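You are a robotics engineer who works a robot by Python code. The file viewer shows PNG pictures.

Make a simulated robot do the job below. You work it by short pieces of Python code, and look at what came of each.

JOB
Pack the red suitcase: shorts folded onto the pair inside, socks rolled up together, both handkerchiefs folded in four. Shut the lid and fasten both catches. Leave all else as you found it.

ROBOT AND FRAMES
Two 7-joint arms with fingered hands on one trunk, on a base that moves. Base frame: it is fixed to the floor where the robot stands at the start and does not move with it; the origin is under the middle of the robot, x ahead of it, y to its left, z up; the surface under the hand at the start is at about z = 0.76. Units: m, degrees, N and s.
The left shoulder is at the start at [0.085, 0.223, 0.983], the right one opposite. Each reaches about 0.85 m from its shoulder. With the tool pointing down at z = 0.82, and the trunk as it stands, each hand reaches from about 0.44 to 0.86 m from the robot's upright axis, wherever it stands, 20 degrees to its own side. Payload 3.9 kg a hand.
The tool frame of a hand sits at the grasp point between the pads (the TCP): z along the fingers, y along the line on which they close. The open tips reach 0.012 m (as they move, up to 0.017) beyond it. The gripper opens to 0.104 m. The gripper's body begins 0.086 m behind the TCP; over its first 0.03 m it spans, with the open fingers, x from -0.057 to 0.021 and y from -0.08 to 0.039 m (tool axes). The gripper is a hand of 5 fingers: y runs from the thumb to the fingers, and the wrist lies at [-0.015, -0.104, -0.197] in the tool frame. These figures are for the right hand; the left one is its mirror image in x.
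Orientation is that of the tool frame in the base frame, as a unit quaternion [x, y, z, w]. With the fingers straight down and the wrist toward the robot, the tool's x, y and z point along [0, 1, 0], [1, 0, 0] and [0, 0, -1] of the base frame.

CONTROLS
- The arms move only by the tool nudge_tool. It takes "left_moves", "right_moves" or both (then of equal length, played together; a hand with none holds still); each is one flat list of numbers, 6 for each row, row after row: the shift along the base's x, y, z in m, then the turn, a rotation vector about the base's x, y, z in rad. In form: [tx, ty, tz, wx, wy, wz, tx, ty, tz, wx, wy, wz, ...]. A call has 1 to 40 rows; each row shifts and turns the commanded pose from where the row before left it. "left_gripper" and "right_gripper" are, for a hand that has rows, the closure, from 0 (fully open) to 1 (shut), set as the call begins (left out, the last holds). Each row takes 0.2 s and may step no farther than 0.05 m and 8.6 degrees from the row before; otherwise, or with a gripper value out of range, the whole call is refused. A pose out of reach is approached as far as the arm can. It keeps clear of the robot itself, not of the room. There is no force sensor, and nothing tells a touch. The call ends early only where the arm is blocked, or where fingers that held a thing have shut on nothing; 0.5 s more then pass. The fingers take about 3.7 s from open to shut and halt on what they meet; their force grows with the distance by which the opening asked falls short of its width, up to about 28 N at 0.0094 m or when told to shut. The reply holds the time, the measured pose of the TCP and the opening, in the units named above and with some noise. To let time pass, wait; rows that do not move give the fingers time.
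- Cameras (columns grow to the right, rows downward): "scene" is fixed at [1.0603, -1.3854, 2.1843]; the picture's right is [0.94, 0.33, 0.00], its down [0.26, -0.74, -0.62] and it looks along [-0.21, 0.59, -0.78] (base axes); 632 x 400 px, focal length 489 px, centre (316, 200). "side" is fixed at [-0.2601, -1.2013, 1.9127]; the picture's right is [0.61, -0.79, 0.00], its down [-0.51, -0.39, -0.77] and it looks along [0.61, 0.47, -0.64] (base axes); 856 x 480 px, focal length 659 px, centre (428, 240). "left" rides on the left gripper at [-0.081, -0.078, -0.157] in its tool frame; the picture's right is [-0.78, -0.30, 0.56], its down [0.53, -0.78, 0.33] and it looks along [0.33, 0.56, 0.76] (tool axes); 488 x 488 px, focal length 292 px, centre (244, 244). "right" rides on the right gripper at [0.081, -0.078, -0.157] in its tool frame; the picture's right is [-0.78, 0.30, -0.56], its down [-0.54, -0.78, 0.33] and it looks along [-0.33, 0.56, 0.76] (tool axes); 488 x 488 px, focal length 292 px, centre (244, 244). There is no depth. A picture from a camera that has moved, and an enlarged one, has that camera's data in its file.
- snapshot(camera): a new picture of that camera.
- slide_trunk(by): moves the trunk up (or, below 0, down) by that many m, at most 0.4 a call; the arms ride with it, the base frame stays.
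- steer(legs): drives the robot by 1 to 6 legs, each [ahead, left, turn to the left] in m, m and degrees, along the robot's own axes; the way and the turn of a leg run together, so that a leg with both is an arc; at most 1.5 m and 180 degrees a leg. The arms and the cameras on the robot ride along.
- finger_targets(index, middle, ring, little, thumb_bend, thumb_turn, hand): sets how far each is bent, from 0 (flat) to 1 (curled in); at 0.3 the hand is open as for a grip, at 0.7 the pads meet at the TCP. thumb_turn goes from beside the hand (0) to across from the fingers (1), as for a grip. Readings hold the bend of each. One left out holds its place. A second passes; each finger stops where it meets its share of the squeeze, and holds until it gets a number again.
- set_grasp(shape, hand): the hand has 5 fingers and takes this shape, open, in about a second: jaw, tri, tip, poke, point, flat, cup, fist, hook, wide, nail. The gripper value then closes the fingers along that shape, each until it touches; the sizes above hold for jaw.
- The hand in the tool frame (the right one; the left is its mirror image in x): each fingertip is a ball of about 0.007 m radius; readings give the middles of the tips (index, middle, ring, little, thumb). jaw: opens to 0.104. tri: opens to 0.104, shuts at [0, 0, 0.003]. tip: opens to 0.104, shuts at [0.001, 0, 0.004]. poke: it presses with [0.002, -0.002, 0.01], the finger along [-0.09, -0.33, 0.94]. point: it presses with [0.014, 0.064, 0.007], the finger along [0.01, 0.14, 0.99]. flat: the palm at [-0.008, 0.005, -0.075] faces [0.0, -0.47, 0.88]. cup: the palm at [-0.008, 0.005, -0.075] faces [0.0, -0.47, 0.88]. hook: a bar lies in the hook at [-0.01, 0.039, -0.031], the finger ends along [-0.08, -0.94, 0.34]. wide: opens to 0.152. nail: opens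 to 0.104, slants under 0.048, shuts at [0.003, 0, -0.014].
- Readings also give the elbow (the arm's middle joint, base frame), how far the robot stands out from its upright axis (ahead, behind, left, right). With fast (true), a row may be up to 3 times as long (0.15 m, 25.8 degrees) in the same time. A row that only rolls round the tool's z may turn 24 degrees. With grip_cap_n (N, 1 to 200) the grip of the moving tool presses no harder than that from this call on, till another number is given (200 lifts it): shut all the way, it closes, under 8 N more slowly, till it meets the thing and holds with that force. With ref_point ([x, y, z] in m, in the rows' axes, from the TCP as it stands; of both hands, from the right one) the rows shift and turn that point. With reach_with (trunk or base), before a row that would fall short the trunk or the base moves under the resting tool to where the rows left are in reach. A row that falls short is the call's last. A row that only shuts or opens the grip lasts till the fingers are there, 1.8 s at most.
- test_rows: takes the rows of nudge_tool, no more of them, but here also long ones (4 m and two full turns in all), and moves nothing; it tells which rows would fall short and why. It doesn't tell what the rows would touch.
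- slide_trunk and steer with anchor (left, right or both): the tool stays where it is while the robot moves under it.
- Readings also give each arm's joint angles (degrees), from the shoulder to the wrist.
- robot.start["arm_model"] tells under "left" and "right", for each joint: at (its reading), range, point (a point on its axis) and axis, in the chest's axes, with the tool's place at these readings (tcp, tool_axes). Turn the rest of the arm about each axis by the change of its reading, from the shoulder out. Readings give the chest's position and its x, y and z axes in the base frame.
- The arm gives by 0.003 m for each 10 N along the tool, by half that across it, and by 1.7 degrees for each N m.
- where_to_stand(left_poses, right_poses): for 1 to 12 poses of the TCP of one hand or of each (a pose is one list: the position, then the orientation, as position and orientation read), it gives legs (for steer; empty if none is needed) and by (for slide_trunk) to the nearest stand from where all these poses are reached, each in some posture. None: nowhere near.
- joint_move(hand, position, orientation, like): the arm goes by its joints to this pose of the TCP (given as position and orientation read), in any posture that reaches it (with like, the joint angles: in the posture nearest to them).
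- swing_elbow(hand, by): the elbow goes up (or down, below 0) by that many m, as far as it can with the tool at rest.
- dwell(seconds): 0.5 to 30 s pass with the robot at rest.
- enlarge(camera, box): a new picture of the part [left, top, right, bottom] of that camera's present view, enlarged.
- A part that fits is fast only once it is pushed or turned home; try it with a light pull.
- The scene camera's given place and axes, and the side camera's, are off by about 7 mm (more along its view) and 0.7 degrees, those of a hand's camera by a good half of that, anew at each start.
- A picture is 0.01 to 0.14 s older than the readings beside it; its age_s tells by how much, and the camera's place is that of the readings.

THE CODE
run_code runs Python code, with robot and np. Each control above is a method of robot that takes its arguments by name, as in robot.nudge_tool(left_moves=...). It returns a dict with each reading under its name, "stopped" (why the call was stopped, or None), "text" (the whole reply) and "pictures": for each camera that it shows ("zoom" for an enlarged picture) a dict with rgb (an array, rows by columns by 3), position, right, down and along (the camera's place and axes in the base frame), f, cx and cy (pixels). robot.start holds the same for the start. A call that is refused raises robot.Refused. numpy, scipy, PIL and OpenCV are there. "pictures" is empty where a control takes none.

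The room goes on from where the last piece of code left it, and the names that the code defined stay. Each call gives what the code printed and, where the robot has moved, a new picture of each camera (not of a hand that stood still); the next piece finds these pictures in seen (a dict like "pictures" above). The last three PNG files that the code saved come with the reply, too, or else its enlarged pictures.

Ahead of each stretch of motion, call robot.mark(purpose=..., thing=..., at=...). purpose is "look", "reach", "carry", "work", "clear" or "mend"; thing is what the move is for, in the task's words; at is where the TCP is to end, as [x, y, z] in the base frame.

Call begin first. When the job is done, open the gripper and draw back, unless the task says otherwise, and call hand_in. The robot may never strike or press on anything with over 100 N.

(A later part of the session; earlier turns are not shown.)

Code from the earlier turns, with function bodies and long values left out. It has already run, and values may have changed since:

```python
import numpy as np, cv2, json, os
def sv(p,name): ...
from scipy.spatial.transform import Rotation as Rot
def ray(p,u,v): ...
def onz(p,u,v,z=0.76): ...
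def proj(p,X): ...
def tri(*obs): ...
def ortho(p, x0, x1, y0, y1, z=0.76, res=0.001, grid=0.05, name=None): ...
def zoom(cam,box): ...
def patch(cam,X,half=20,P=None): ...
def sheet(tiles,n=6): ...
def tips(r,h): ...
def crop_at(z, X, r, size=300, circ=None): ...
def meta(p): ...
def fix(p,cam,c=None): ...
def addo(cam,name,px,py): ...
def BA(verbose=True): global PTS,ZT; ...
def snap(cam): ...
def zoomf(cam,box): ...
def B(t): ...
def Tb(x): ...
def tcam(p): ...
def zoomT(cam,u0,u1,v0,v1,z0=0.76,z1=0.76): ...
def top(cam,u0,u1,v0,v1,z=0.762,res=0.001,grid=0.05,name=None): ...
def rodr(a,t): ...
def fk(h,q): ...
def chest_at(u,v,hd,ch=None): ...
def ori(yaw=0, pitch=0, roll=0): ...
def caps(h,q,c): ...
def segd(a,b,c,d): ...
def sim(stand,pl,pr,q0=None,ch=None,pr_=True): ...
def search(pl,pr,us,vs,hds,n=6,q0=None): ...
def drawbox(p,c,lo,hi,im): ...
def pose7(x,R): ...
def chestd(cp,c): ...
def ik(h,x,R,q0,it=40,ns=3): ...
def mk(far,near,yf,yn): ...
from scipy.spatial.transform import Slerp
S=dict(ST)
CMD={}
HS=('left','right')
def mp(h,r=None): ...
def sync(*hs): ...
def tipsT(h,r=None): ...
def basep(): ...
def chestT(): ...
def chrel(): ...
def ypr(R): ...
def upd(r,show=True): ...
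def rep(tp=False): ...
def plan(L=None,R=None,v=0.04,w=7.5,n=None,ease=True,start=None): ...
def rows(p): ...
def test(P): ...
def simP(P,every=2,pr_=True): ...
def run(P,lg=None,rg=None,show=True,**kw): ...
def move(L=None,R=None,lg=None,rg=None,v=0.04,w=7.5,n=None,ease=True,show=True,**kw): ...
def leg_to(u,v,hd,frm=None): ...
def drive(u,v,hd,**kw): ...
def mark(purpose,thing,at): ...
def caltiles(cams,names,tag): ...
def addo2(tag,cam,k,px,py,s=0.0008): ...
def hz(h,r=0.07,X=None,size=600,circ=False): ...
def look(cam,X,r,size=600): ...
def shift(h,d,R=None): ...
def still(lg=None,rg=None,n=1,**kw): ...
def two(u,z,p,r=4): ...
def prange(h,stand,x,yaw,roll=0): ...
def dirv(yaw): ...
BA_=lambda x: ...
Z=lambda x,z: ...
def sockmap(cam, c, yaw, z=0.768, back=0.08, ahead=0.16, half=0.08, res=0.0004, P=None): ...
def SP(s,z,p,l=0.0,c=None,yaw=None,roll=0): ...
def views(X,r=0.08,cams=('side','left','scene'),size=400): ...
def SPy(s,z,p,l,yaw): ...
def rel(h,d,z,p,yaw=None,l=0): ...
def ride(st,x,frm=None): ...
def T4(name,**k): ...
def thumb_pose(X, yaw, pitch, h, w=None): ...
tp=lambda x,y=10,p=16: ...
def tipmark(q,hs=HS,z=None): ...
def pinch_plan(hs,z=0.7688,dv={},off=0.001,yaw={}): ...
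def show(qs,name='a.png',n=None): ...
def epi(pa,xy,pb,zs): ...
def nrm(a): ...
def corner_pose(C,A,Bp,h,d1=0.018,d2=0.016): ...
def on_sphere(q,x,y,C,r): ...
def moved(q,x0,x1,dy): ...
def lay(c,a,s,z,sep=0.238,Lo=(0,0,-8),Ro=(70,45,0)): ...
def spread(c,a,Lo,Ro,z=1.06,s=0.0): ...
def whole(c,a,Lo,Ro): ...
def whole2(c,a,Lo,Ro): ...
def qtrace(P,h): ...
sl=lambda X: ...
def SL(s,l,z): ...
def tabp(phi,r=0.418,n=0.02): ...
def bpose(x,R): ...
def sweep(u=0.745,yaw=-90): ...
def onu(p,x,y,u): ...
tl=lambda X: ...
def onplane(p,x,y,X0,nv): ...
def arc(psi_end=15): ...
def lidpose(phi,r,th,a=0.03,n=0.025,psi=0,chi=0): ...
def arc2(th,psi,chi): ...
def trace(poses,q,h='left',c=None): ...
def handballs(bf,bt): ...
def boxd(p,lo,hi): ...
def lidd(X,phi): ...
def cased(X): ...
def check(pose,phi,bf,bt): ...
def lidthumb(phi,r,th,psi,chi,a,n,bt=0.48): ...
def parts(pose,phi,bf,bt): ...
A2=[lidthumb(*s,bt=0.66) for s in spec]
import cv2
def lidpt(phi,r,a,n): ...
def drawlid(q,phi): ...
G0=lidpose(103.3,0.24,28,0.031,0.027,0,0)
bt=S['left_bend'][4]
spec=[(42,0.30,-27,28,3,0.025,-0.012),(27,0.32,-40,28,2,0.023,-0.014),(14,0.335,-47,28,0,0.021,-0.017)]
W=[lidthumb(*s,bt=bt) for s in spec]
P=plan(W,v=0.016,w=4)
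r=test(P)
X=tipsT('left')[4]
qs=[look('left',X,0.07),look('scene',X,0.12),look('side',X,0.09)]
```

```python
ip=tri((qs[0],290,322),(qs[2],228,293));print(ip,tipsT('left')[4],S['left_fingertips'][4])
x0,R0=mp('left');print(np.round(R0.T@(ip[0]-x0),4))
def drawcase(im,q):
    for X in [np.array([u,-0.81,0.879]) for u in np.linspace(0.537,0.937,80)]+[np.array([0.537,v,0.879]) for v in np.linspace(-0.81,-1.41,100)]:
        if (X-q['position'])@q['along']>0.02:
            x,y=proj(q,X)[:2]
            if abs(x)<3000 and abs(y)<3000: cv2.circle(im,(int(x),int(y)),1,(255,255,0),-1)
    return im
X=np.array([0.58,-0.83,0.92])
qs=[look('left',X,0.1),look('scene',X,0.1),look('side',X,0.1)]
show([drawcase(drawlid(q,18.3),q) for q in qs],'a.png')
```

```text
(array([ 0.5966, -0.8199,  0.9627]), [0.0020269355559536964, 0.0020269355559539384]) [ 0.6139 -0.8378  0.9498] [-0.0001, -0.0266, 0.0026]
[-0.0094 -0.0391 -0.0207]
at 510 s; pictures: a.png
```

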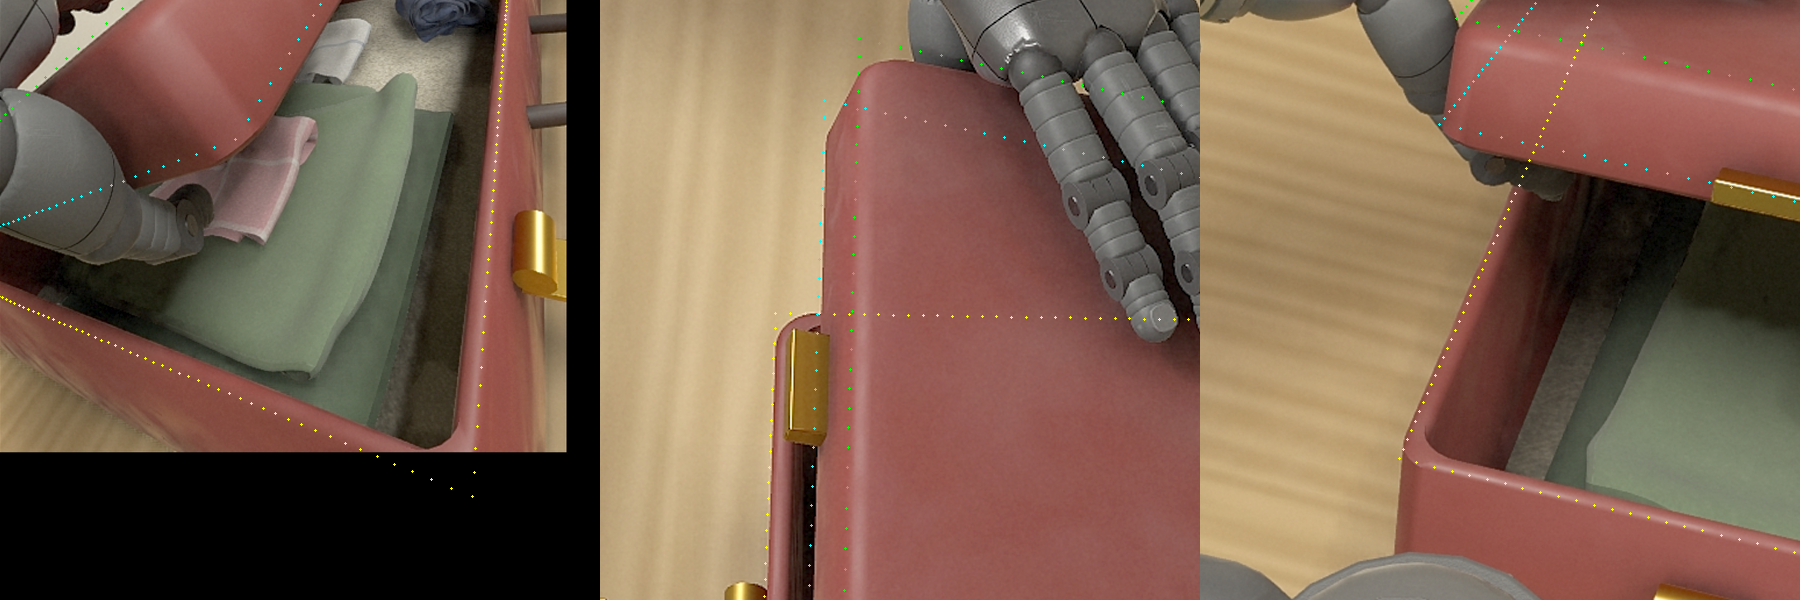

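```python
x0,R0=CMD['left'];t0=tipsT('left')[4]
W=[(x0+np.array([-0.004,0.004,-0.028]),R0),(x0+np.array([-0.008,0.009,-0.051]),R0),(x0+np.array([-0.008,0.014,-0.0585]),R0)]
P=plan(W,v=0.01)
r=test(P)
if r['text'].startswith('every'):
    mark("work","suitcase lid",W[-1][0]+[0,0.03,0])
    try: run(P)
    except RuntimeError as e: print(e)
X=tipsT('left')[4];print(np.round(tipsT('left'),4))
qs=[look('left',X,0.06),look('side',X,0.06)]
show([drawcase(q['rgb'].copy(),q) for q in qs],'a.png');print(S['left_elbow'])
```

```text
every row is in reach
left fingertips at the last pose, as now bent (base frame): [[0.888, -0.655, 0.964], [0.907, -0.647, 0.96], [0.915, -0.628, 0.958], [0.913, -0.6, 0.96], [0.827, -0.606, 0.893]]
t=512.1 base [  0.125  -1.054 -24.2  ] trunk [-0.121, 0.271]
  left [ 0.6177 -0.8407  0.9093] [-52.5  35.7 -15.2] err [-2.4  0.3 -1.5] w 0.0918 q [128 124 -98 120 140 -54 -43] bend [0.14, 0.14, 0.14, 0.13, 0.37, 1.0]
  right [ 0.3384 -1.543   0.9612] [-45.4   9.9  -0.1] err [-0.7  1.5  1. ] w 0.0411 q [ 106   87  -51  140 -104  100 -114] bend [0.54, 0.54, 0.54, 0.54, 0.55, 1.0]
[[ 0.6479 -0.8905  0.964 ]
 [ 0.6695 -0.8889  0.9593]
 [ 0.6819 -0.8725  0.9583]
 [ 0.6889 -0.8457  0.9596]
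 [ 0.6025 -0.826   0.891 ]]
[0.429, -0.455, 0.92]
at 512 s; pictures: scene, left, side, a.png
```

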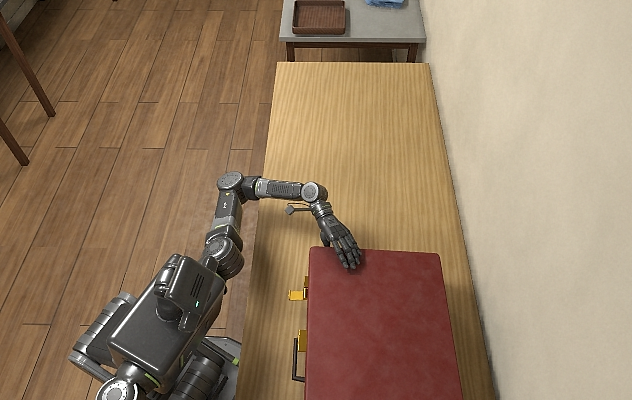

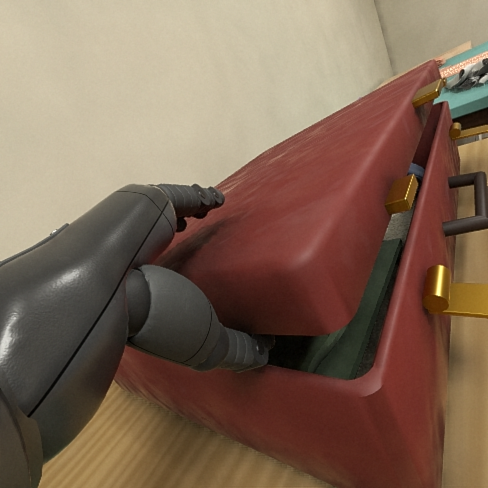

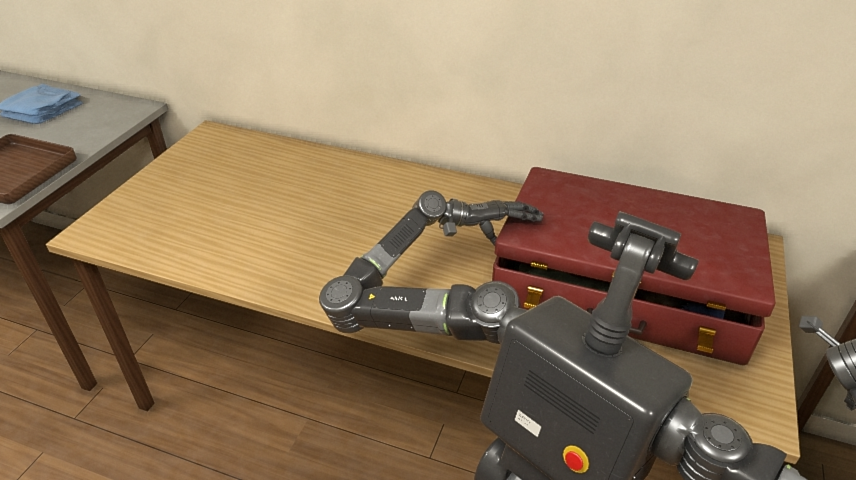

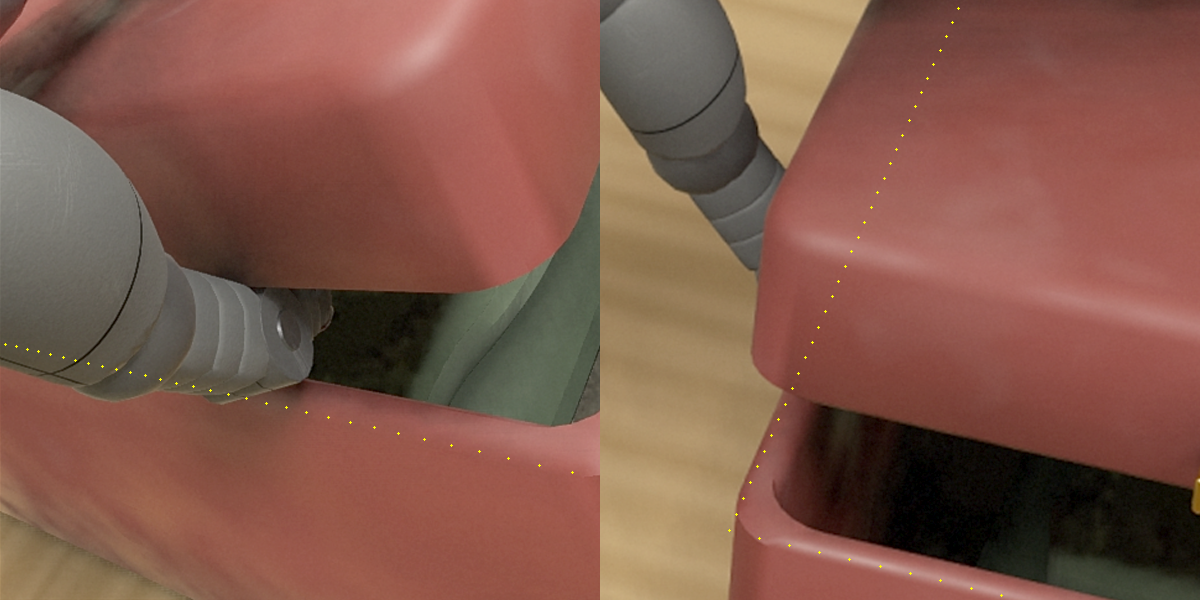

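```python
x0,R0=CMD['left']
d=[(0.004,-0.001),(0.008,-0.002),(0.012,-0.0025),(0.015,-0.003),(0.018,-0.0035),(0.021,-0.004),(0.024,-0.005),(0.028,-0.005),(0.035,-0.003),(0.046,0.003)]
P={'left':[CMD['left']]+[(x0+np.array([-0.25*a,a,z]),R0) for a,z in d]}
r=test(P)
if r['text'].startswith('every'):
    try: run(P)
    except RuntimeError as e: print(e)
print(np.round(tipsT('left'),4))
K=np.array([0.515,-0.918,0.865]);K2=np.array([0.515,-1.298,0.865])
k1=look('left',K,0.05,640);k2=look('side',K,0.05,640);k3=look('scene',K,0.05,640);show([k1,k2,k3],'a.png')
k4=look('side',K2,0.05,640);k5=look('left',K2,0.06,640);show([k4,k5],'b.png')
```

```text
every row is in reach
left fingertips at the last pose, as now bent (base frame): [[0.863, -0.615, 0.967], [0.883, -0.607, 0.963], [0.89, -0.587, 0.961], [0.888, -0.56, 0.963], [0.8, -0.567, 0.895]]
t=515.1 base [  0.125  -1.054 -24.2  ] trunk [-0.121, 0.271]
  left [ 0.6073 -0.7956  0.9132] [-52.5  35.3 -15.1] err [-1.3 -0.6 -0.6] w 0.0819 q [128 127 -95 114 143 -63 -46] bend [0.14, 0.14, 0.14, 0.13, 0.35, 0.99]
  right [ 0.3379 -1.5434  0.961 ] [-45.4   9.9  -0.1] err [-1.2  1.   0.8] w 0.0411 q [ 106   87  -51  140 -104  100 -114] bend [0.54, 0.54, 0.54, 0.54, 0.55, 1.0]
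[[ 0.6377 -0.8457  0.9674]
 [ 0.6593 -0.8441  0.9626]
 [ 0.6717 -0.8277  0.9617]
 [ 0.6787 -0.8009  0.9632]
 [ 0.5933 -0.7886  0.9023]]
at 515 s; pictures: scene, left, side, a.png, b.png
```

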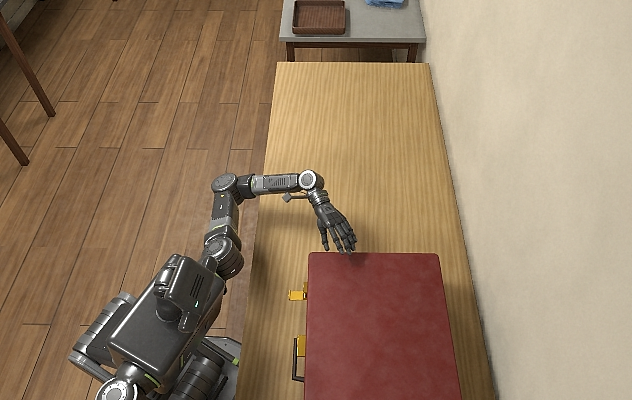

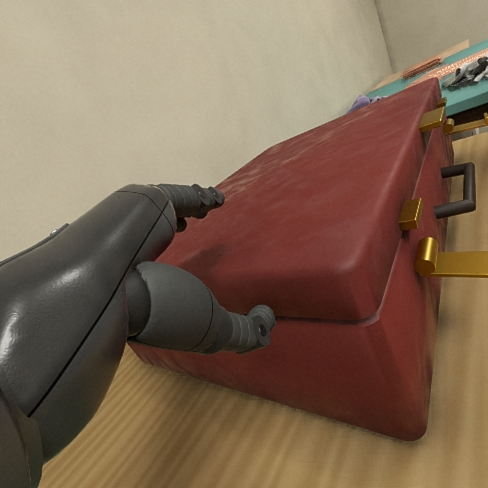

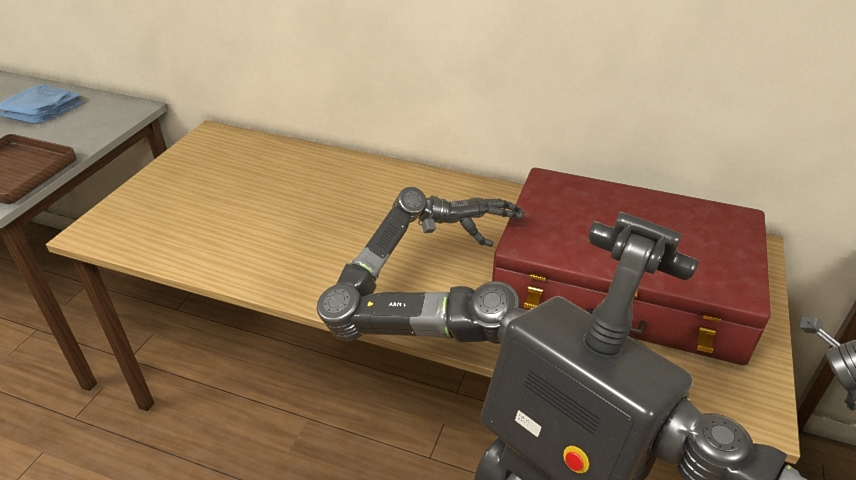

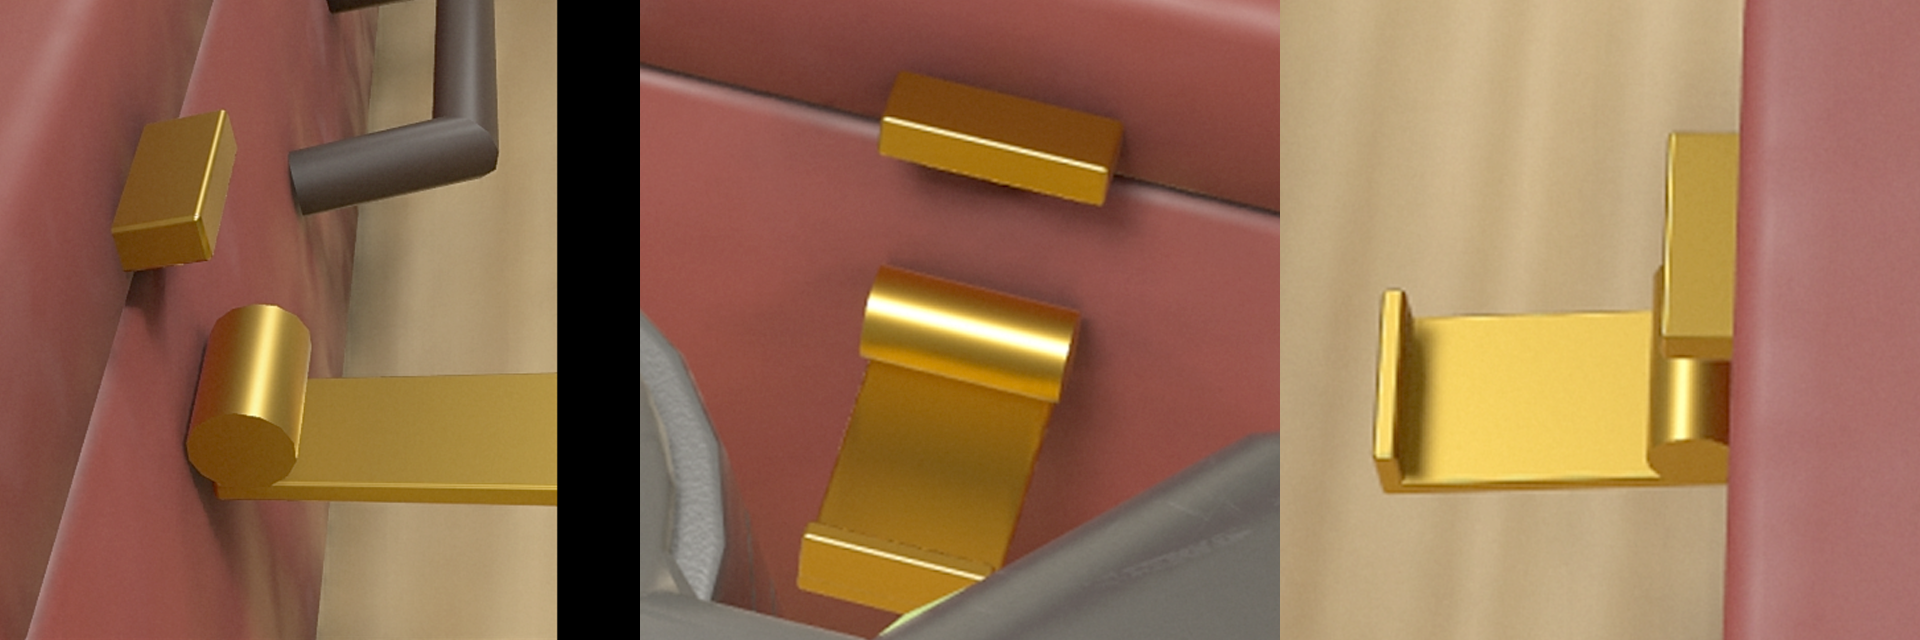

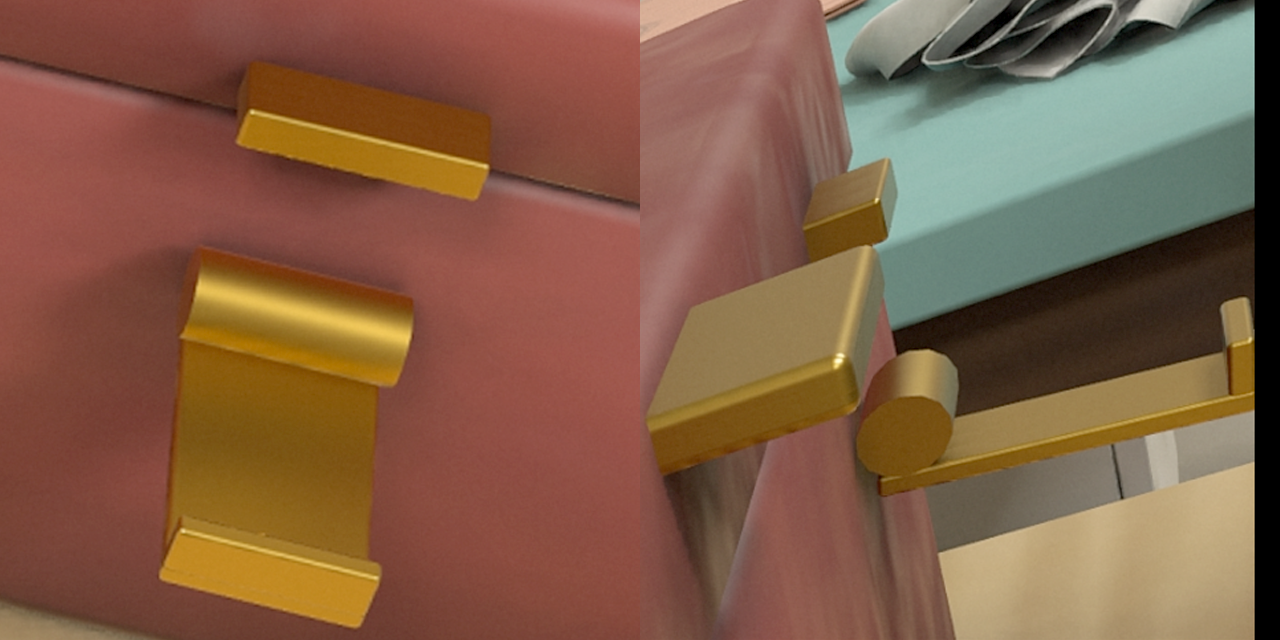

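```python
f=lambda *a:print(np.round(tri(*a)[0],4),np.round(tri(*a)[1],4))
print('L keeper');f((k1,200,218),(k2,245,118),(k3,391,134));f((k1,224,113),(k2,468,170),(k3,383,338))
print('L barrel left/right');f((k1,243,451),(k2,233,312));f((k2,432,358),(k3,408,460))
print('L hook');f((k2,166,536),(k3,104,292));f((k2,350,580),(k3,97,460))
print('R keeper');f((k4,247,112),(k5,240,203));f((k4,488,166),(k5,248,160))
print('R barrel');f((k4,193,292),(k5,265,436))
print('R hook');f((k4,181,529),(k5,610,342))
print('R on planes',np.round([onz(k4,181,529,0.853),onz(k4,379,576,0.853),onz(k4,247,112,0.889),onz(k4,488,166,0.889)],4))
print(robot.start.keys())
```

```text
L keeper
[ 0.5249 -0.9014  0.8943] [0.0012 0.0006 0.0014]
[ 0.5251 -0.9365  0.8941] [0.0012 0.0006 0.0014]
L barrel left/right
[ 0.5267 -0.9028  0.8516] [0.0002 0.0002]
[ 0.5289 -0.9342  0.8499] [0.0002 0.0002]
L hook
[ 0.4793 -0.9037  0.8462] [0.0002 0.0002]
[ 0.48   -0.9328  0.8458] [0. 0.]
R keeper
[ 0.5227 -1.2788  0.8953] [0.0013 0.0013]
[ 0.5229 -1.3141  0.8957] [0.0014 0.0014]
R barrel
[ 0.526  -1.2813  0.8524] [0.0013 0.0013]
R hook
[ 0.4762 -1.2823  0.8496] [0.0012 0.0012]
R on planes [[ 0.4745 -1.282   0.853 ]
 [ 0.475  -1.311   0.853 ]
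 [ 0.5317 -1.2804  0.889 ]
 [ 0.5324 -1.3161  0.889 ]]
dict_keys(['stopped', 'text', 'time', 'left_position', 'left_orientation', 'left_grip_width', 'left_shape', 'left_bend', 'left_fingertips', 'left_joint angles', 'left_elbow', 'right_position', 'right_orientation', 'right_grip_width', 'right_shape', 'right_bend', 'right_fingertips', 'right_joint angles', 'right_elbow', 'trunk travel left (down, up)', 'robot x, y, heading', 'stands out', 'chest position', 'chest axes', 'pictures', 'arm_model'])
at 515 s; pictures: none, as the robot has not moved
```

```python
PIV={'left':np.array([0.5275,-0.9185,0.851]),'right':np.array([0.526,-1.2965,0.852])}
TIP={'left':np.array([0.011,0.104,-0.02]),'right':np.array([-0.011,0.104,-0.02])}
def ball(h,al,rho=0.036,off=0.017):
    a=np.radians(al);return PIV[h]+rho*np.array([-np.cos(a),0,np.sin(a)])+off*np.array([-np.sin(a),0,-np.cos(a)])
def tp(h,X,yaw,p):
    R=ori(-yaw if h=='left' else yaw,p,0);return (np.array(X)-R@TIP[h],R)
def rideR(st,pose):
    b=basep();Rz=Rot.from_euler('z',st[2]-b[2],degrees=True).as_matrix();return (Rz@(pose[0]-[b[0],b[1],0])+[st[0],st[1],0],Rz@pose[1])
for st in((-0.08,-1.108,0),(-0.15,-1.108,0),(-0.2,-1.108,0)):
  for yaw in(10,25):
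    W={h:[tp(h,ball(h,-10)+[-0.04,0,-0.012],yaw,12),tp(h,ball(h,-10)+[0,0,-0.01],yaw,12),tp(h,ball(h,45),yaw,15),tp(h,ball(h,90),yaw,18)] for h in HS}
    P=plan(W['left'],W['right'],start={h:rideR(st,CMD[h]) for h in HS})
    w,q=sim(st,P['left'],P['right'],q0={h:S[h+'_joint angles'] for h in HS},ch=chrel(),pr_=False)
    c=chest_at(*st,ch=chrel());QL,_,eL=trace(P['left'],S['left_joint angles'],'left',c);QR,_,eR=trace(P['right'],S['right_joint angles'],'right',c)
    print(st,yaw,np.round(w,3),QL[-4].round(),QL[-1].round(),QR[-4].round(),QR[-1].round(),eL[:,2].min().round(2),eR[:,2].min().round(2))
```

```text
(-0.08, -1.108, 0) 10 [0.048 0.213 0.147] [ 62.  62. -52. 139.  35. -77.  59.] [ 68.  61. -48. 138.  39. -79.  57.] [  99.   67.  -93.  139. -144.   67. -106.] [ 105.   67.  -89.  138. -140.   67. -108.] 0.88 0.96
(-0.08, -1.108, 0) 25 [0.038 0.33  0.147] [ 92.  76. -85. 133.  50. -47.  46.] [ 97.  77. -81. 132.  55. -47.  44.] [  95.   76.  -88.  133. -130.   47. -134.] [ 100.   77.  -84.  132. -124.   47. -136.] 0.91 0.97
(-0.15, -1.108, 0) 10 [0.033 0.213 0.147] [ 92.  61. -84. 125.  39. -64.  65.] [ 97.  60. -80. 124.  42. -64.  63.] [  88.   60.  -79.  125. -141.   65. -117.] [  93.   60.  -75.  124. -138.   65. -119.] 0.91 0.94
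(-0.15, -1.108, 0) 25 [0.027 0.33  0.16 ] [ 107.   68. -100.  120.   55.  -41.   43.] [111.  68. -97. 118.  59. -40.  41.] [  88.   67.  -79.  120. -124.   47. -143.] [  93.   67.  -75.  118. -120.   47. -145.] 0.91 0.95
(-0.2, -1.108, 0) 10 [0.027 0.213 0.147] [ 107.   56. -101.  115.   43.  -54.   68.] [112.  55. -98. 113.  44. -54.  65.] [  88.   55.  -76.  115. -138.   63. -123.] [  92.   54.  -73.  113. -137.   62. -125.] 0.91 0.93
(-0.2, -1.108, 0) 25 [0.021 0.329 0.162] [106.  62. -99. 110.  60. -39.  38.] [110.  61. -96. 107.  65. -38.  34.] [  88.   62.  -76.  110. -121.   47. -149.] [  93.   60.  -73.  107. -117.   46. -152.] 0.91 0.94
at 515 s; pictures: none, as the robot has not moved
```

```python
stC=(-0.17,-1.108,0);YW=20
def wayin(st0):
    W={}
    for h in HS:
        a=st0[h];b=tp(h,ball(h,-10)+[-0.045,0,-0.008],YW,12);s=Slerp([0,1],Rot.from_matrix([a[1],b[1]]))
        m=(a[0]+b[0])/2+np.array([0.035,0,0.015])
        W[h]=[(m,s(0.5).as_matrix()),b]
    return W
s0={h:rideR(stC,CMD[h]) for h in HS};print({h:(np.round(s0[h][0],3),ypr(s0[h][1])) for h in HS})
W=wayin(s0)
for h in HS: W[h]+=[tp(h,ball(h,-10)+[0,0,-0.008],YW,12),tp(h,ball(h,45),YW,15),tp(h,ball(h,90),YW,18)]
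P=plan(W['left'],W['right'],start=s0)
w,q=sim(stC,P['left'],P['right'],q0={h:S[h+'_joint angles'] for h in HS},ch=chrel(),pr_=True)
```

```text
{'left': (array([ 0.165, -0.674,  0.914]), array([-28.2,  35.4, -15.2])), 'right': (array([ 0.226, -1.468,  0.96 ]), array([-21.2,   9.8,   0. ]))}
0 L [128 126 -95 114 143 -63 -46] 0.000 R [ 106   87  -51  139 -105  100 -114] 0.000 arms 0.330 upper-upper chest 0.178 elz 0.91 1.00
1 L [127 124 -96 116 141 -59 -44] 0.000 R [ 105   85  -53  138 -106   98 -115] 0.000 arms 0.330 upper-upper chest 0.181 elz 0.92 1.00
2 L [124 119 -97 119 135 -51 -39] 0.000 R [ 102   82  -55  136 -110   93 -117] 0.000 arms 0.330 upper-upper chest 0.188 elz 0.94 1.00
3 L [120 114 -96 122 128 -43 -32] 0.000 R [ 100   80  -57  135 -113   89 -119] 0.000 arms 0.330 upper-upper chest 0.193 elz 0.95 0.99
4 L [116 108 -95 124 119 -37 -22] 0.000 R [  97   77  -59  133 -116   84 -121] 0.000 arms 0.330 upper-upper chest 0.198 elz 0.97 0.99
5 L [111 102 -93 126 105 -33  -8] 0.000 R [  95   75  -61  132 -119   79 -123] 0.000 arms 0.330 upper-upper chest 0.203 elz 0.98 0.98
6 L [107  95 -92 128  87 -32  11] 0.000 R [  92   74  -63  132 -122   74 -124] 0.000 arms 0.330 upper-upper chest 0.205 elz 0.99 0.97
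7 L [105  88 -93 130  66 -35  32] 0.000 R [  88   72  -66  132 -127   69 -125] 0.000 arms 0.330 upper-upper chest 0.207 elz 0.99 0.96
8 L [103  79 -95 130  51 -41  48] 0.000 R [  84   69  -69  131 -132   63 -126] 0.000 arms 0.329 cam-cam chest 0.209 elz 0.98 0.95
9 L [102  71 -95 128  46 -47  54] 0.000 R [  82   68  -71  128 -133   58 -130] 0.000 arms 0.294 cam-cam chest 0.222 elz 0.98 0.94
10 L [103  66 -95 121  49 -48  52] 0.000 R [  83   65  -71  122 -130   55 -136] 0.000 arms 0.290 cam-cam chest 0.250 elz 0.98 0.93
11 L [104  64 -95 118  51 -46  50] 0.000 R [  84   62  -71  118 -129   54 -138] 0.000 arms 0.292 cam-cam chest 0.262 elz 0.98 0.93
12 L [107  65 -93 119  53 -48  50] 0.000 R [  87   63  -69  119 -127   55 -138] 0.000 arms 0.295 cam-cam chest 0.253 elz 0.99 0.94
13 L [107  64 -92 116  53 -46  49] 0.000 R [  88   62  -68  116 -127   54 -139] 0.000 arms 0.296 cam-cam chest 0.262 elz 0.99 0.94
at 515 s; pictures: none, as the robot has not moved
```

```python
mark("reach","catches",tp('left',ball('left',-10),YW,12)[0])
r=drive(*stC);print(r.get('stopped'))
for h in HS:
    r=robot.set_grasp(shape='flat',hand=h);upd(r,False)
sync();rep()
for h in HS: print(h,S[h+'_fingertips']);TIP[h]=np.array(S[h+'_fingertips'][1])
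```

```text
t=517.8 base [-0.163 -1.107  0.6  ] trunk [-0.121, 0.271]
  left [ 0.1679 -0.6726  0.9129] [-27.4  35.3 -15.2] err [0. 0. 0.] w 0.0819 q [128 127 -95 114 143 -63 -46] bend [0.14, 0.14, 0.14, 0.13, 0.35, 0.99]
  right [ 0.239  -1.4644  0.961 ] [-20.4   9.9  -0.1] err [0. 0. 0.] w 0.0411 q [ 106   87  -51  140 -104  100 -114] bend [0.54, 0.54, 0.54, 0.54, 0.55, 1.0]
None
t=519.6 base [-0.163 -1.107  0.6  ] trunk [-0.121, 0.271]
  left [ 0.1679 -0.6726  0.913 ] [-27.4  35.3 -15.2] err [0. 0. 0.] w 0.096 q [128 127 -95 114 143 -63 -46] bend [0.0, 0.0, 0.0, 0.04, 0.7, 0.0]
  right [ 0.239  -1.4644  0.9611] [-20.4   9.9  -0.1] err [0. 0. 0.] w 0.096 q [ 106   87  -51  140 -104  100 -114] bend [0.03, 0.05, 0.03, 0.07, 0.34, 0.2]
left [[-0.0124, 0.0961, -0.0251], [0.0109, 0.1062, -0.0192], [0.0334, 0.0974, -0.0238], [0.0538, 0.072, -0.0321], [-0.0406, 0.0572, -0.0474]]
right [[0.0119, 0.0942, -0.0217], [-0.0101, 0.0999, -0.0124], [-0.0328, 0.0938, -0.0205], [-0.0538, 0.0713, -0.0307], [0.0445, 0.0536, -0.0448]]
at 520 s; pictures: scene, right, left, side
```

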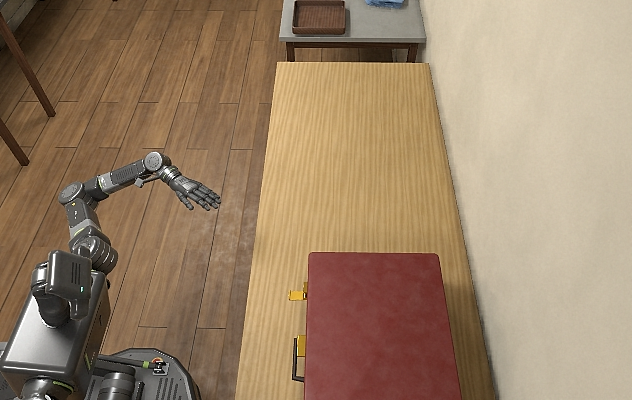

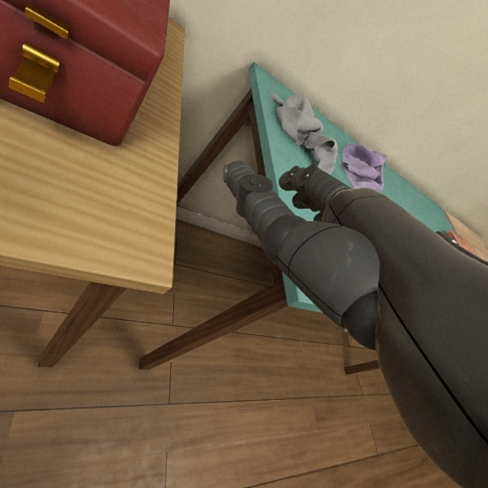

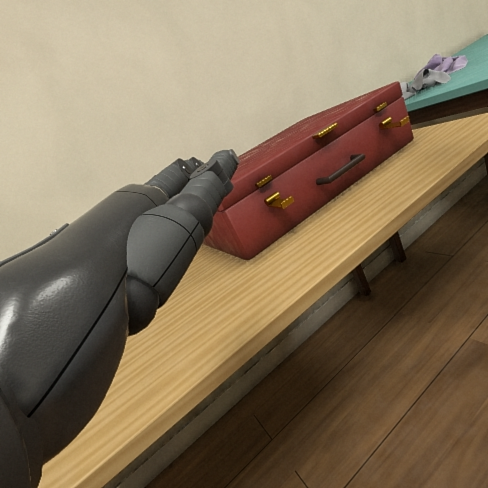

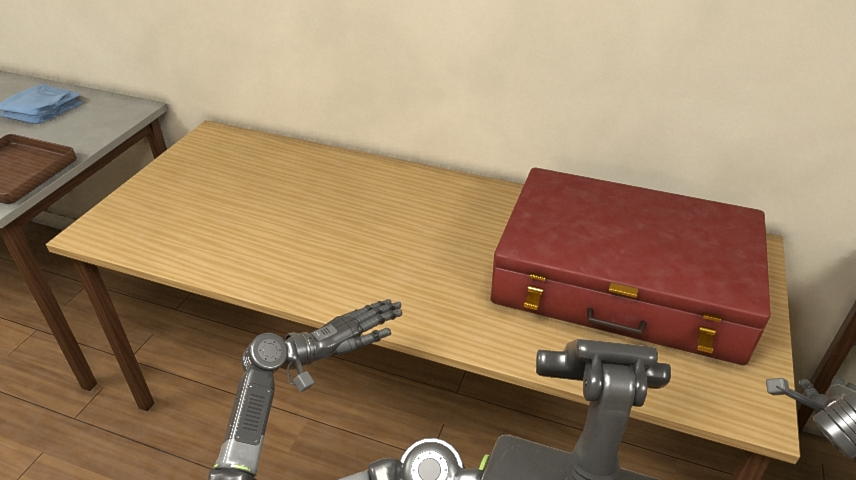

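```python
TIP['right']=TIP['left']*[-1,1,1]
W={}
for h in HS:
    a=CMD[h];b=tp(h,Z(PIV[h]+[-0.068,0,0],0.813),YW,12);s=Slerp([0,1],Rot.from_matrix([a[1],b[1]]))
    W[h]=[((a[0]+b[0])/2+np.array([0.02,0,0.012]),s(0.5).as_matrix()),b]
P=plan(W['left'],W['right'],v=0.035,w=6)
print(np.round(simP(P,2,False),3))
r=test(P)
if r['text'].startswith('every'):
    mark("reach","catches",W['left'][-1][0])
    run(P)
for h in HS: print(h,np.round(tipsT(h),4),S[h+'_fingertips'][1])
qs=[]
for h in HS:
    X=PIV[h]+[-0.035,0,-0.01];qs+=[look(h,X,0.06,480),look('side',X,0.06,480)]
show(qs,'a.png')
```

```text
[0.    0.292 0.176]
every row is in reach
left fingertips at the last pose, as now bent (base frame): [[0.702, -0.76, 0.817], [0.714, -0.739, 0.813], [0.706, -0.716, 0.816], [0.68, -0.693, 0.818], [0.658, -0.786, 0.83]]
right fingertips at the last pose, as now bent (base frame): [[0.804, -1.088, 0.812], [0.823, -1.101, 0.803], [0.832, -1.124, 0.81], [0.825, -1.155, 0.816], [0.749, -1.089, 0.826]]
t=522.9 base [-0.163 -1.107  0.6  ] trunk [-0.121, 0.271]
  left [ 0.3617 -0.8943  0.7716] [-20.3  12.1  -0.1] err [-0.2  0.3 -0.5] w 0.096 q [102  69 -96 127  46 -48  55] bend [0.0, 0.0, 0.0, 0.04, 0.7, 0.0]
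  right [ 0.361  -1.321   0.7709] [19.7 12.  -0.1] err [ 0.6 -0.6 -1.2] w 0.096 q [  80   69  -71  128 -134   55 -131] bend [0.0, 0.01, 0.0, 0.02, 0.7, 0.0]
left [[ 0.4407 -0.9366  0.8163]
 [ 0.4592 -0.9186  0.8126]
 [ 0.458  -0.8941  0.8152]
 [ 0.4401 -0.8658  0.818 ]
 [ 0.3908 -0.9482  0.83  ]] [0.0109, 0.1062, -0.0192]
right [[ 0.4406 -1.2798  0.8154]
 [ 0.4565 -1.2985  0.8065]
 [ 0.4575 -1.3207  0.8151]
 [ 0.4403 -1.3516  0.8181]
 [ 0.3891 -1.2672  0.8286]] [-0.0111, 0.1028, -0.0146]
at 523 s; pictures: scene, right, left, side, a.png
```

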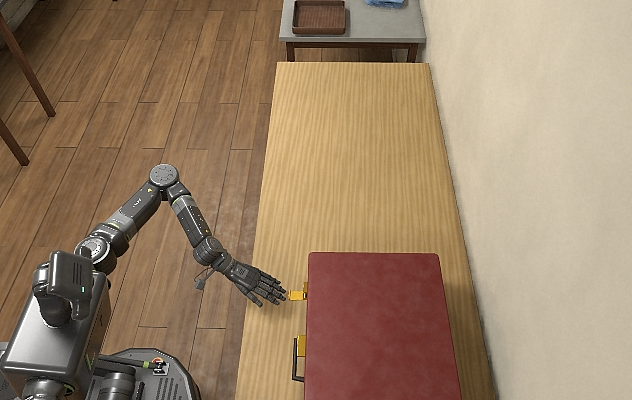

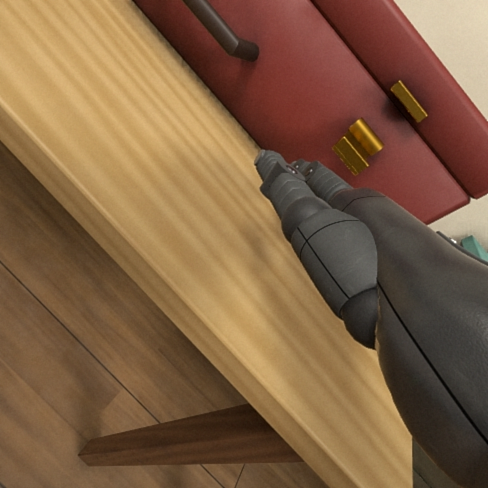

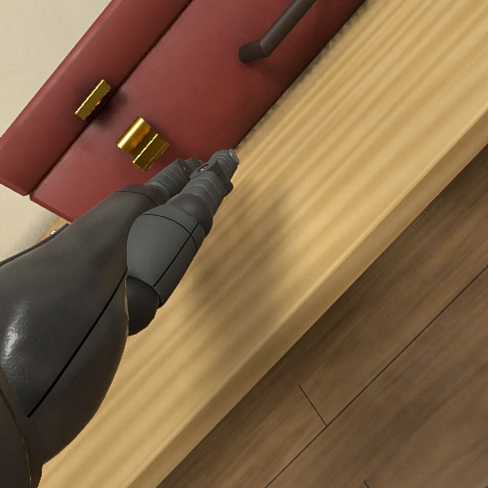

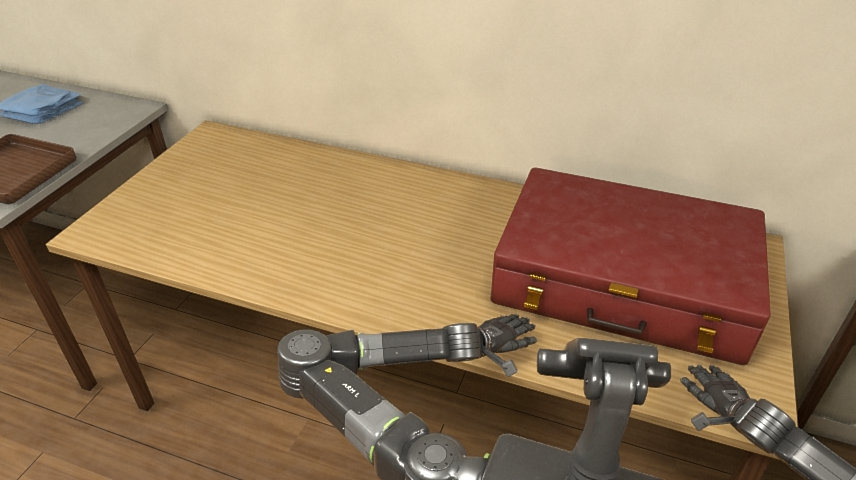

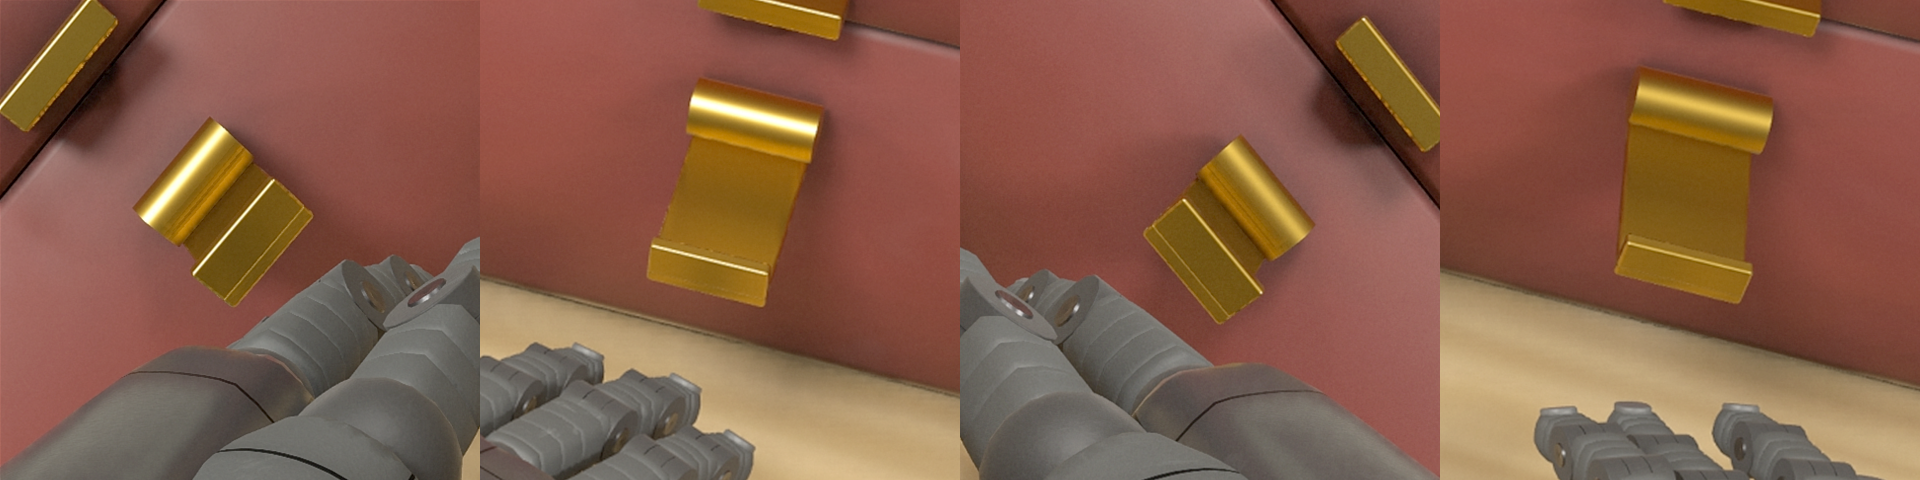

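```python
f((qs[0],233,304),(qs[1],167,276));f((qs[0],313,215),(qs[1],285,305));f((qs[2],184,231),(qs[3],176,271));f((qs[2],260,323),(qs[3],301,302))
for h in HS: TIP[h]=np.array(S[h+'_fingertips'][1])
W={h:[tp(h,Z(PIV[h]+[-0.045,0,0],0.812),YW,12),tp(h,Z(PIV[h]+[-0.034,0,0],0.818),YW,13),tp(h,ball(h,5,0.034,0.019),YW,15),tp(h,ball(h,35,0.035,0.018),YW,18),tp(h,ball(h,60,0.036,0.018),YW,20),tp(h,ball(h,72,0.036,0.018),YW,21)] for h in HS}
P=plan(W['left'],W['right'],v=0.009,w=3)
print(len(P['left']),np.round(simP(P,2,False),3))
r=test(P)
if r['text'].startswith('every'):
    mark("work","catches",W['left'][-1][0])
    try: run(P)
    except RuntimeError as e: print(e)
def catchpics():
    qs=[]
    for h in HS:
        print(h,np.round(tipsT(h)[1],4),S[h+'_fingertips'][1],S[h+'_bend'])
        X=PIV[h]+[-0.015,0,0.025];qs+=[look(h,X,0.05,480),look('side',X,0.05,480)]
    show(qs,'a.png');show([look('scene',PIV['left']+[-0.015,0,0.025],0.05,500)],'b.png');return qs
qs=catchpics()
```

```text
[ 0.4786 -0.905   0.8363] [0.0013 0.0013]
[ 0.4791 -0.9344  0.8357] [0.0009 0.0009]
[ 0.4816 -1.2843  0.8355] [0.001 0.001]
[ 0.4815 -1.3139  0.8354] [0.001 0.001]
13 [0.    0.292 0.226]
every row is in reach
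left fingertips at the last pose, as now bent (base frame): [[0.74, -0.748, 0.881], [0.752, -0.727, 0.879], [0.744, -0.704, 0.881], [0.718, -0.681, 0.879], [0.694, -0.774, 0.888]]
right fingertips at the last pose, as now bent (base frame): [[0.844, -1.075, 0.887], [0.866, -1.087, 0.88], [0.873, -1.109, 0.887], [0.865, -1.143, 0.886], [0.79, -1.079, 0.893]]
t=525.8 base [-0.163 -1.107  0.6  ] trunk [-0.121, 0.271]
  left [ 0.4092 -0.8972  0.8236] [-20.   20.9   0.3] err [ 0.3  0.  -0.1] w 0.096 q [103  67 -90 122  44 -45  54] bend [0.0, 0.0, 0.0, 0.04, 0.7, 0.0]
  right [ 0.4099 -1.3178  0.8292] [20.  20.9 -0.1] err [ 1.2 -0.7 -1. ] w 0.096 q [  84   67  -67  123 -134   52 -134] bend [0.0, 0.0, 0.0, 0.02, 0.7, 0.0]
left [ 0.4997 -0.9205  0.8802] [0.0092, 0.1071, -0.0197] [0.0, 0.0, 0.0, 0.04, 0.7, 0.0]
right [ 0.5005 -1.2971  0.8905] [-0.0116, 0.108, -0.0244] [0.0, 0.0, 0.0, 0.02, 0.7, 0.0]
at 526 s; pictures: scene, right, left, side, a.png, b.png
```

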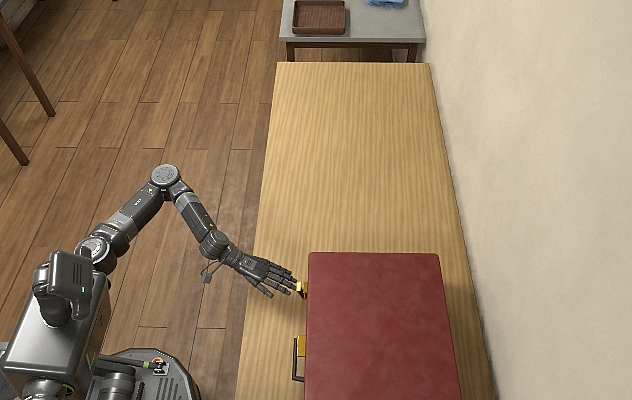

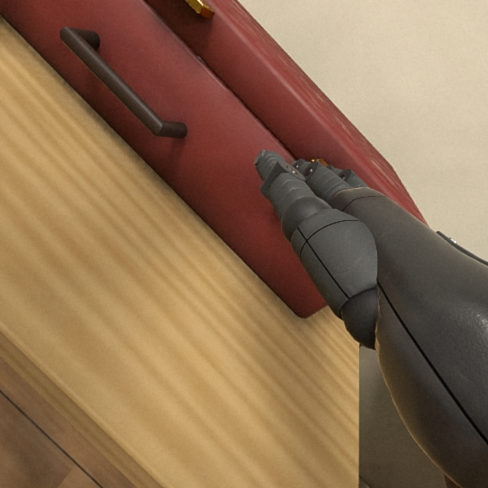

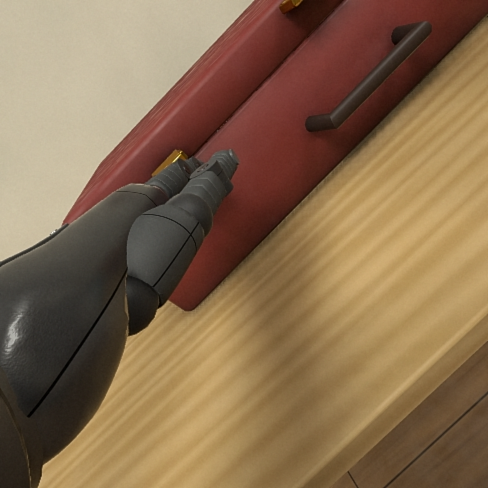

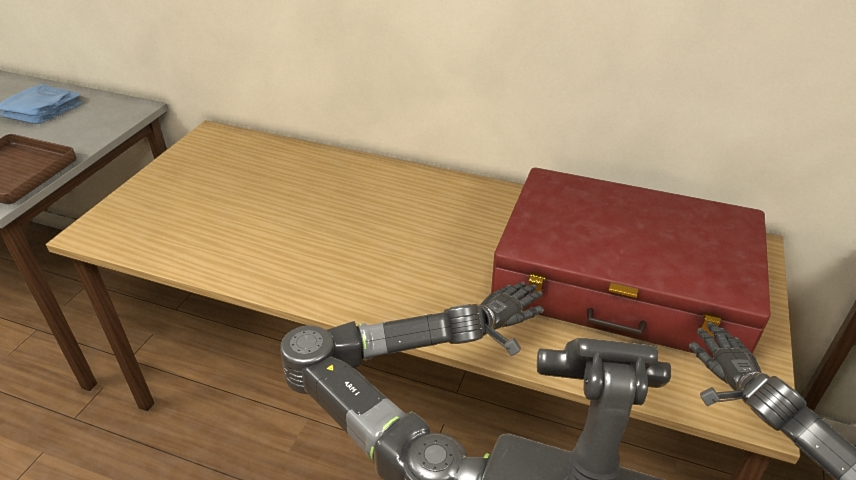

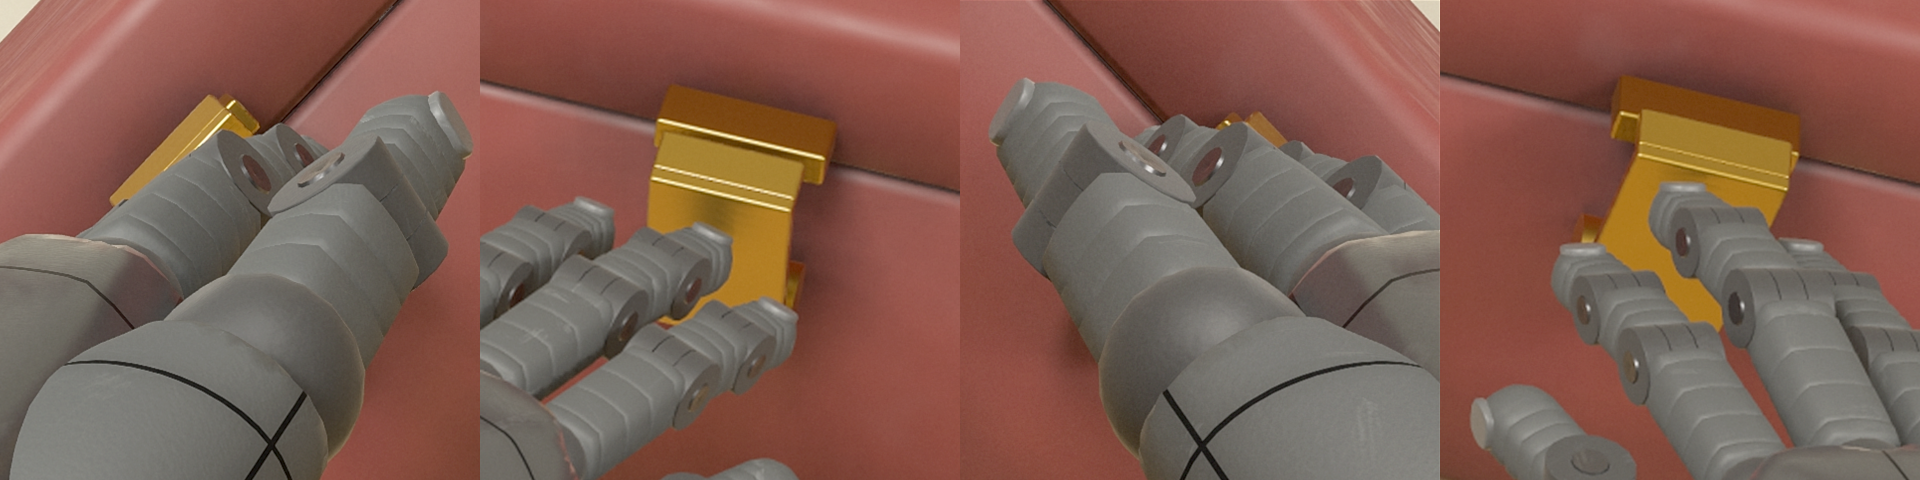

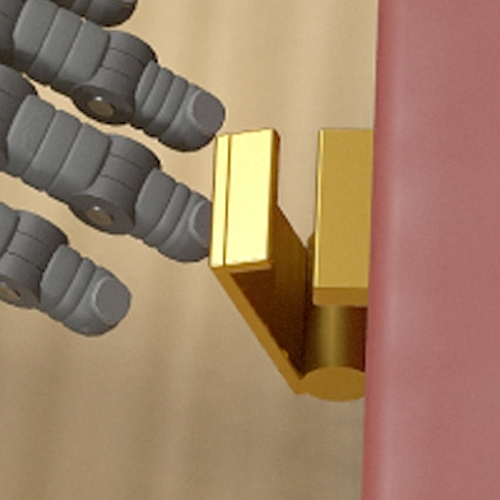

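```python
x0,R0=CMD['left']
mark("work","left catch",x0+[0.012,0,0.006])
P={'left':[CMD['left']]+[(x0+np.array([a,0,z]),R0) for a,z in((0.003,0.002),(0.006,0.0035),(0.009,0.005),(0.011,0.0055),(0.0125,0.006))]}
try: run(P)
except RuntimeError as e: print(e)
qs=catchpics()
```

```text
t=527.4 base [-0.164 -1.107  0.6  ] trunk [-0.121, 0.271]
  left [ 0.4196 -0.8971  0.8305] [-20.2  21.6   0.1] err [-1.8  0.1  0.8] w 0.096 q [103  66 -90 120  46 -44  53] bend [0.0, 0.01, 0.0, 0.01, 0.7, 0.0]
  right [ 0.4093 -1.3174  0.829 ] [20.  20.9 -0.1] err [ 0.6 -0.2 -1.2] w 0.096 q [  83   66  -67  123 -133   52 -134] bend [0.0, 0.0, 0.0, 0.03, 0.7, 0.0]
left [ 0.5069 -0.9196  0.8808] [0.0091, 0.102, -0.0137] [0.0, 0.01, 0.0, 0.01, 0.7, 0.0]
right [ 0.4997 -1.2968  0.8847] [-0.0117, 0.1058, -0.0193] [0.0, 0.0, 0.0, 0.03, 0.7, 0.0]
at 527 s; pictures: scene, left, side, a.png, b.png
```

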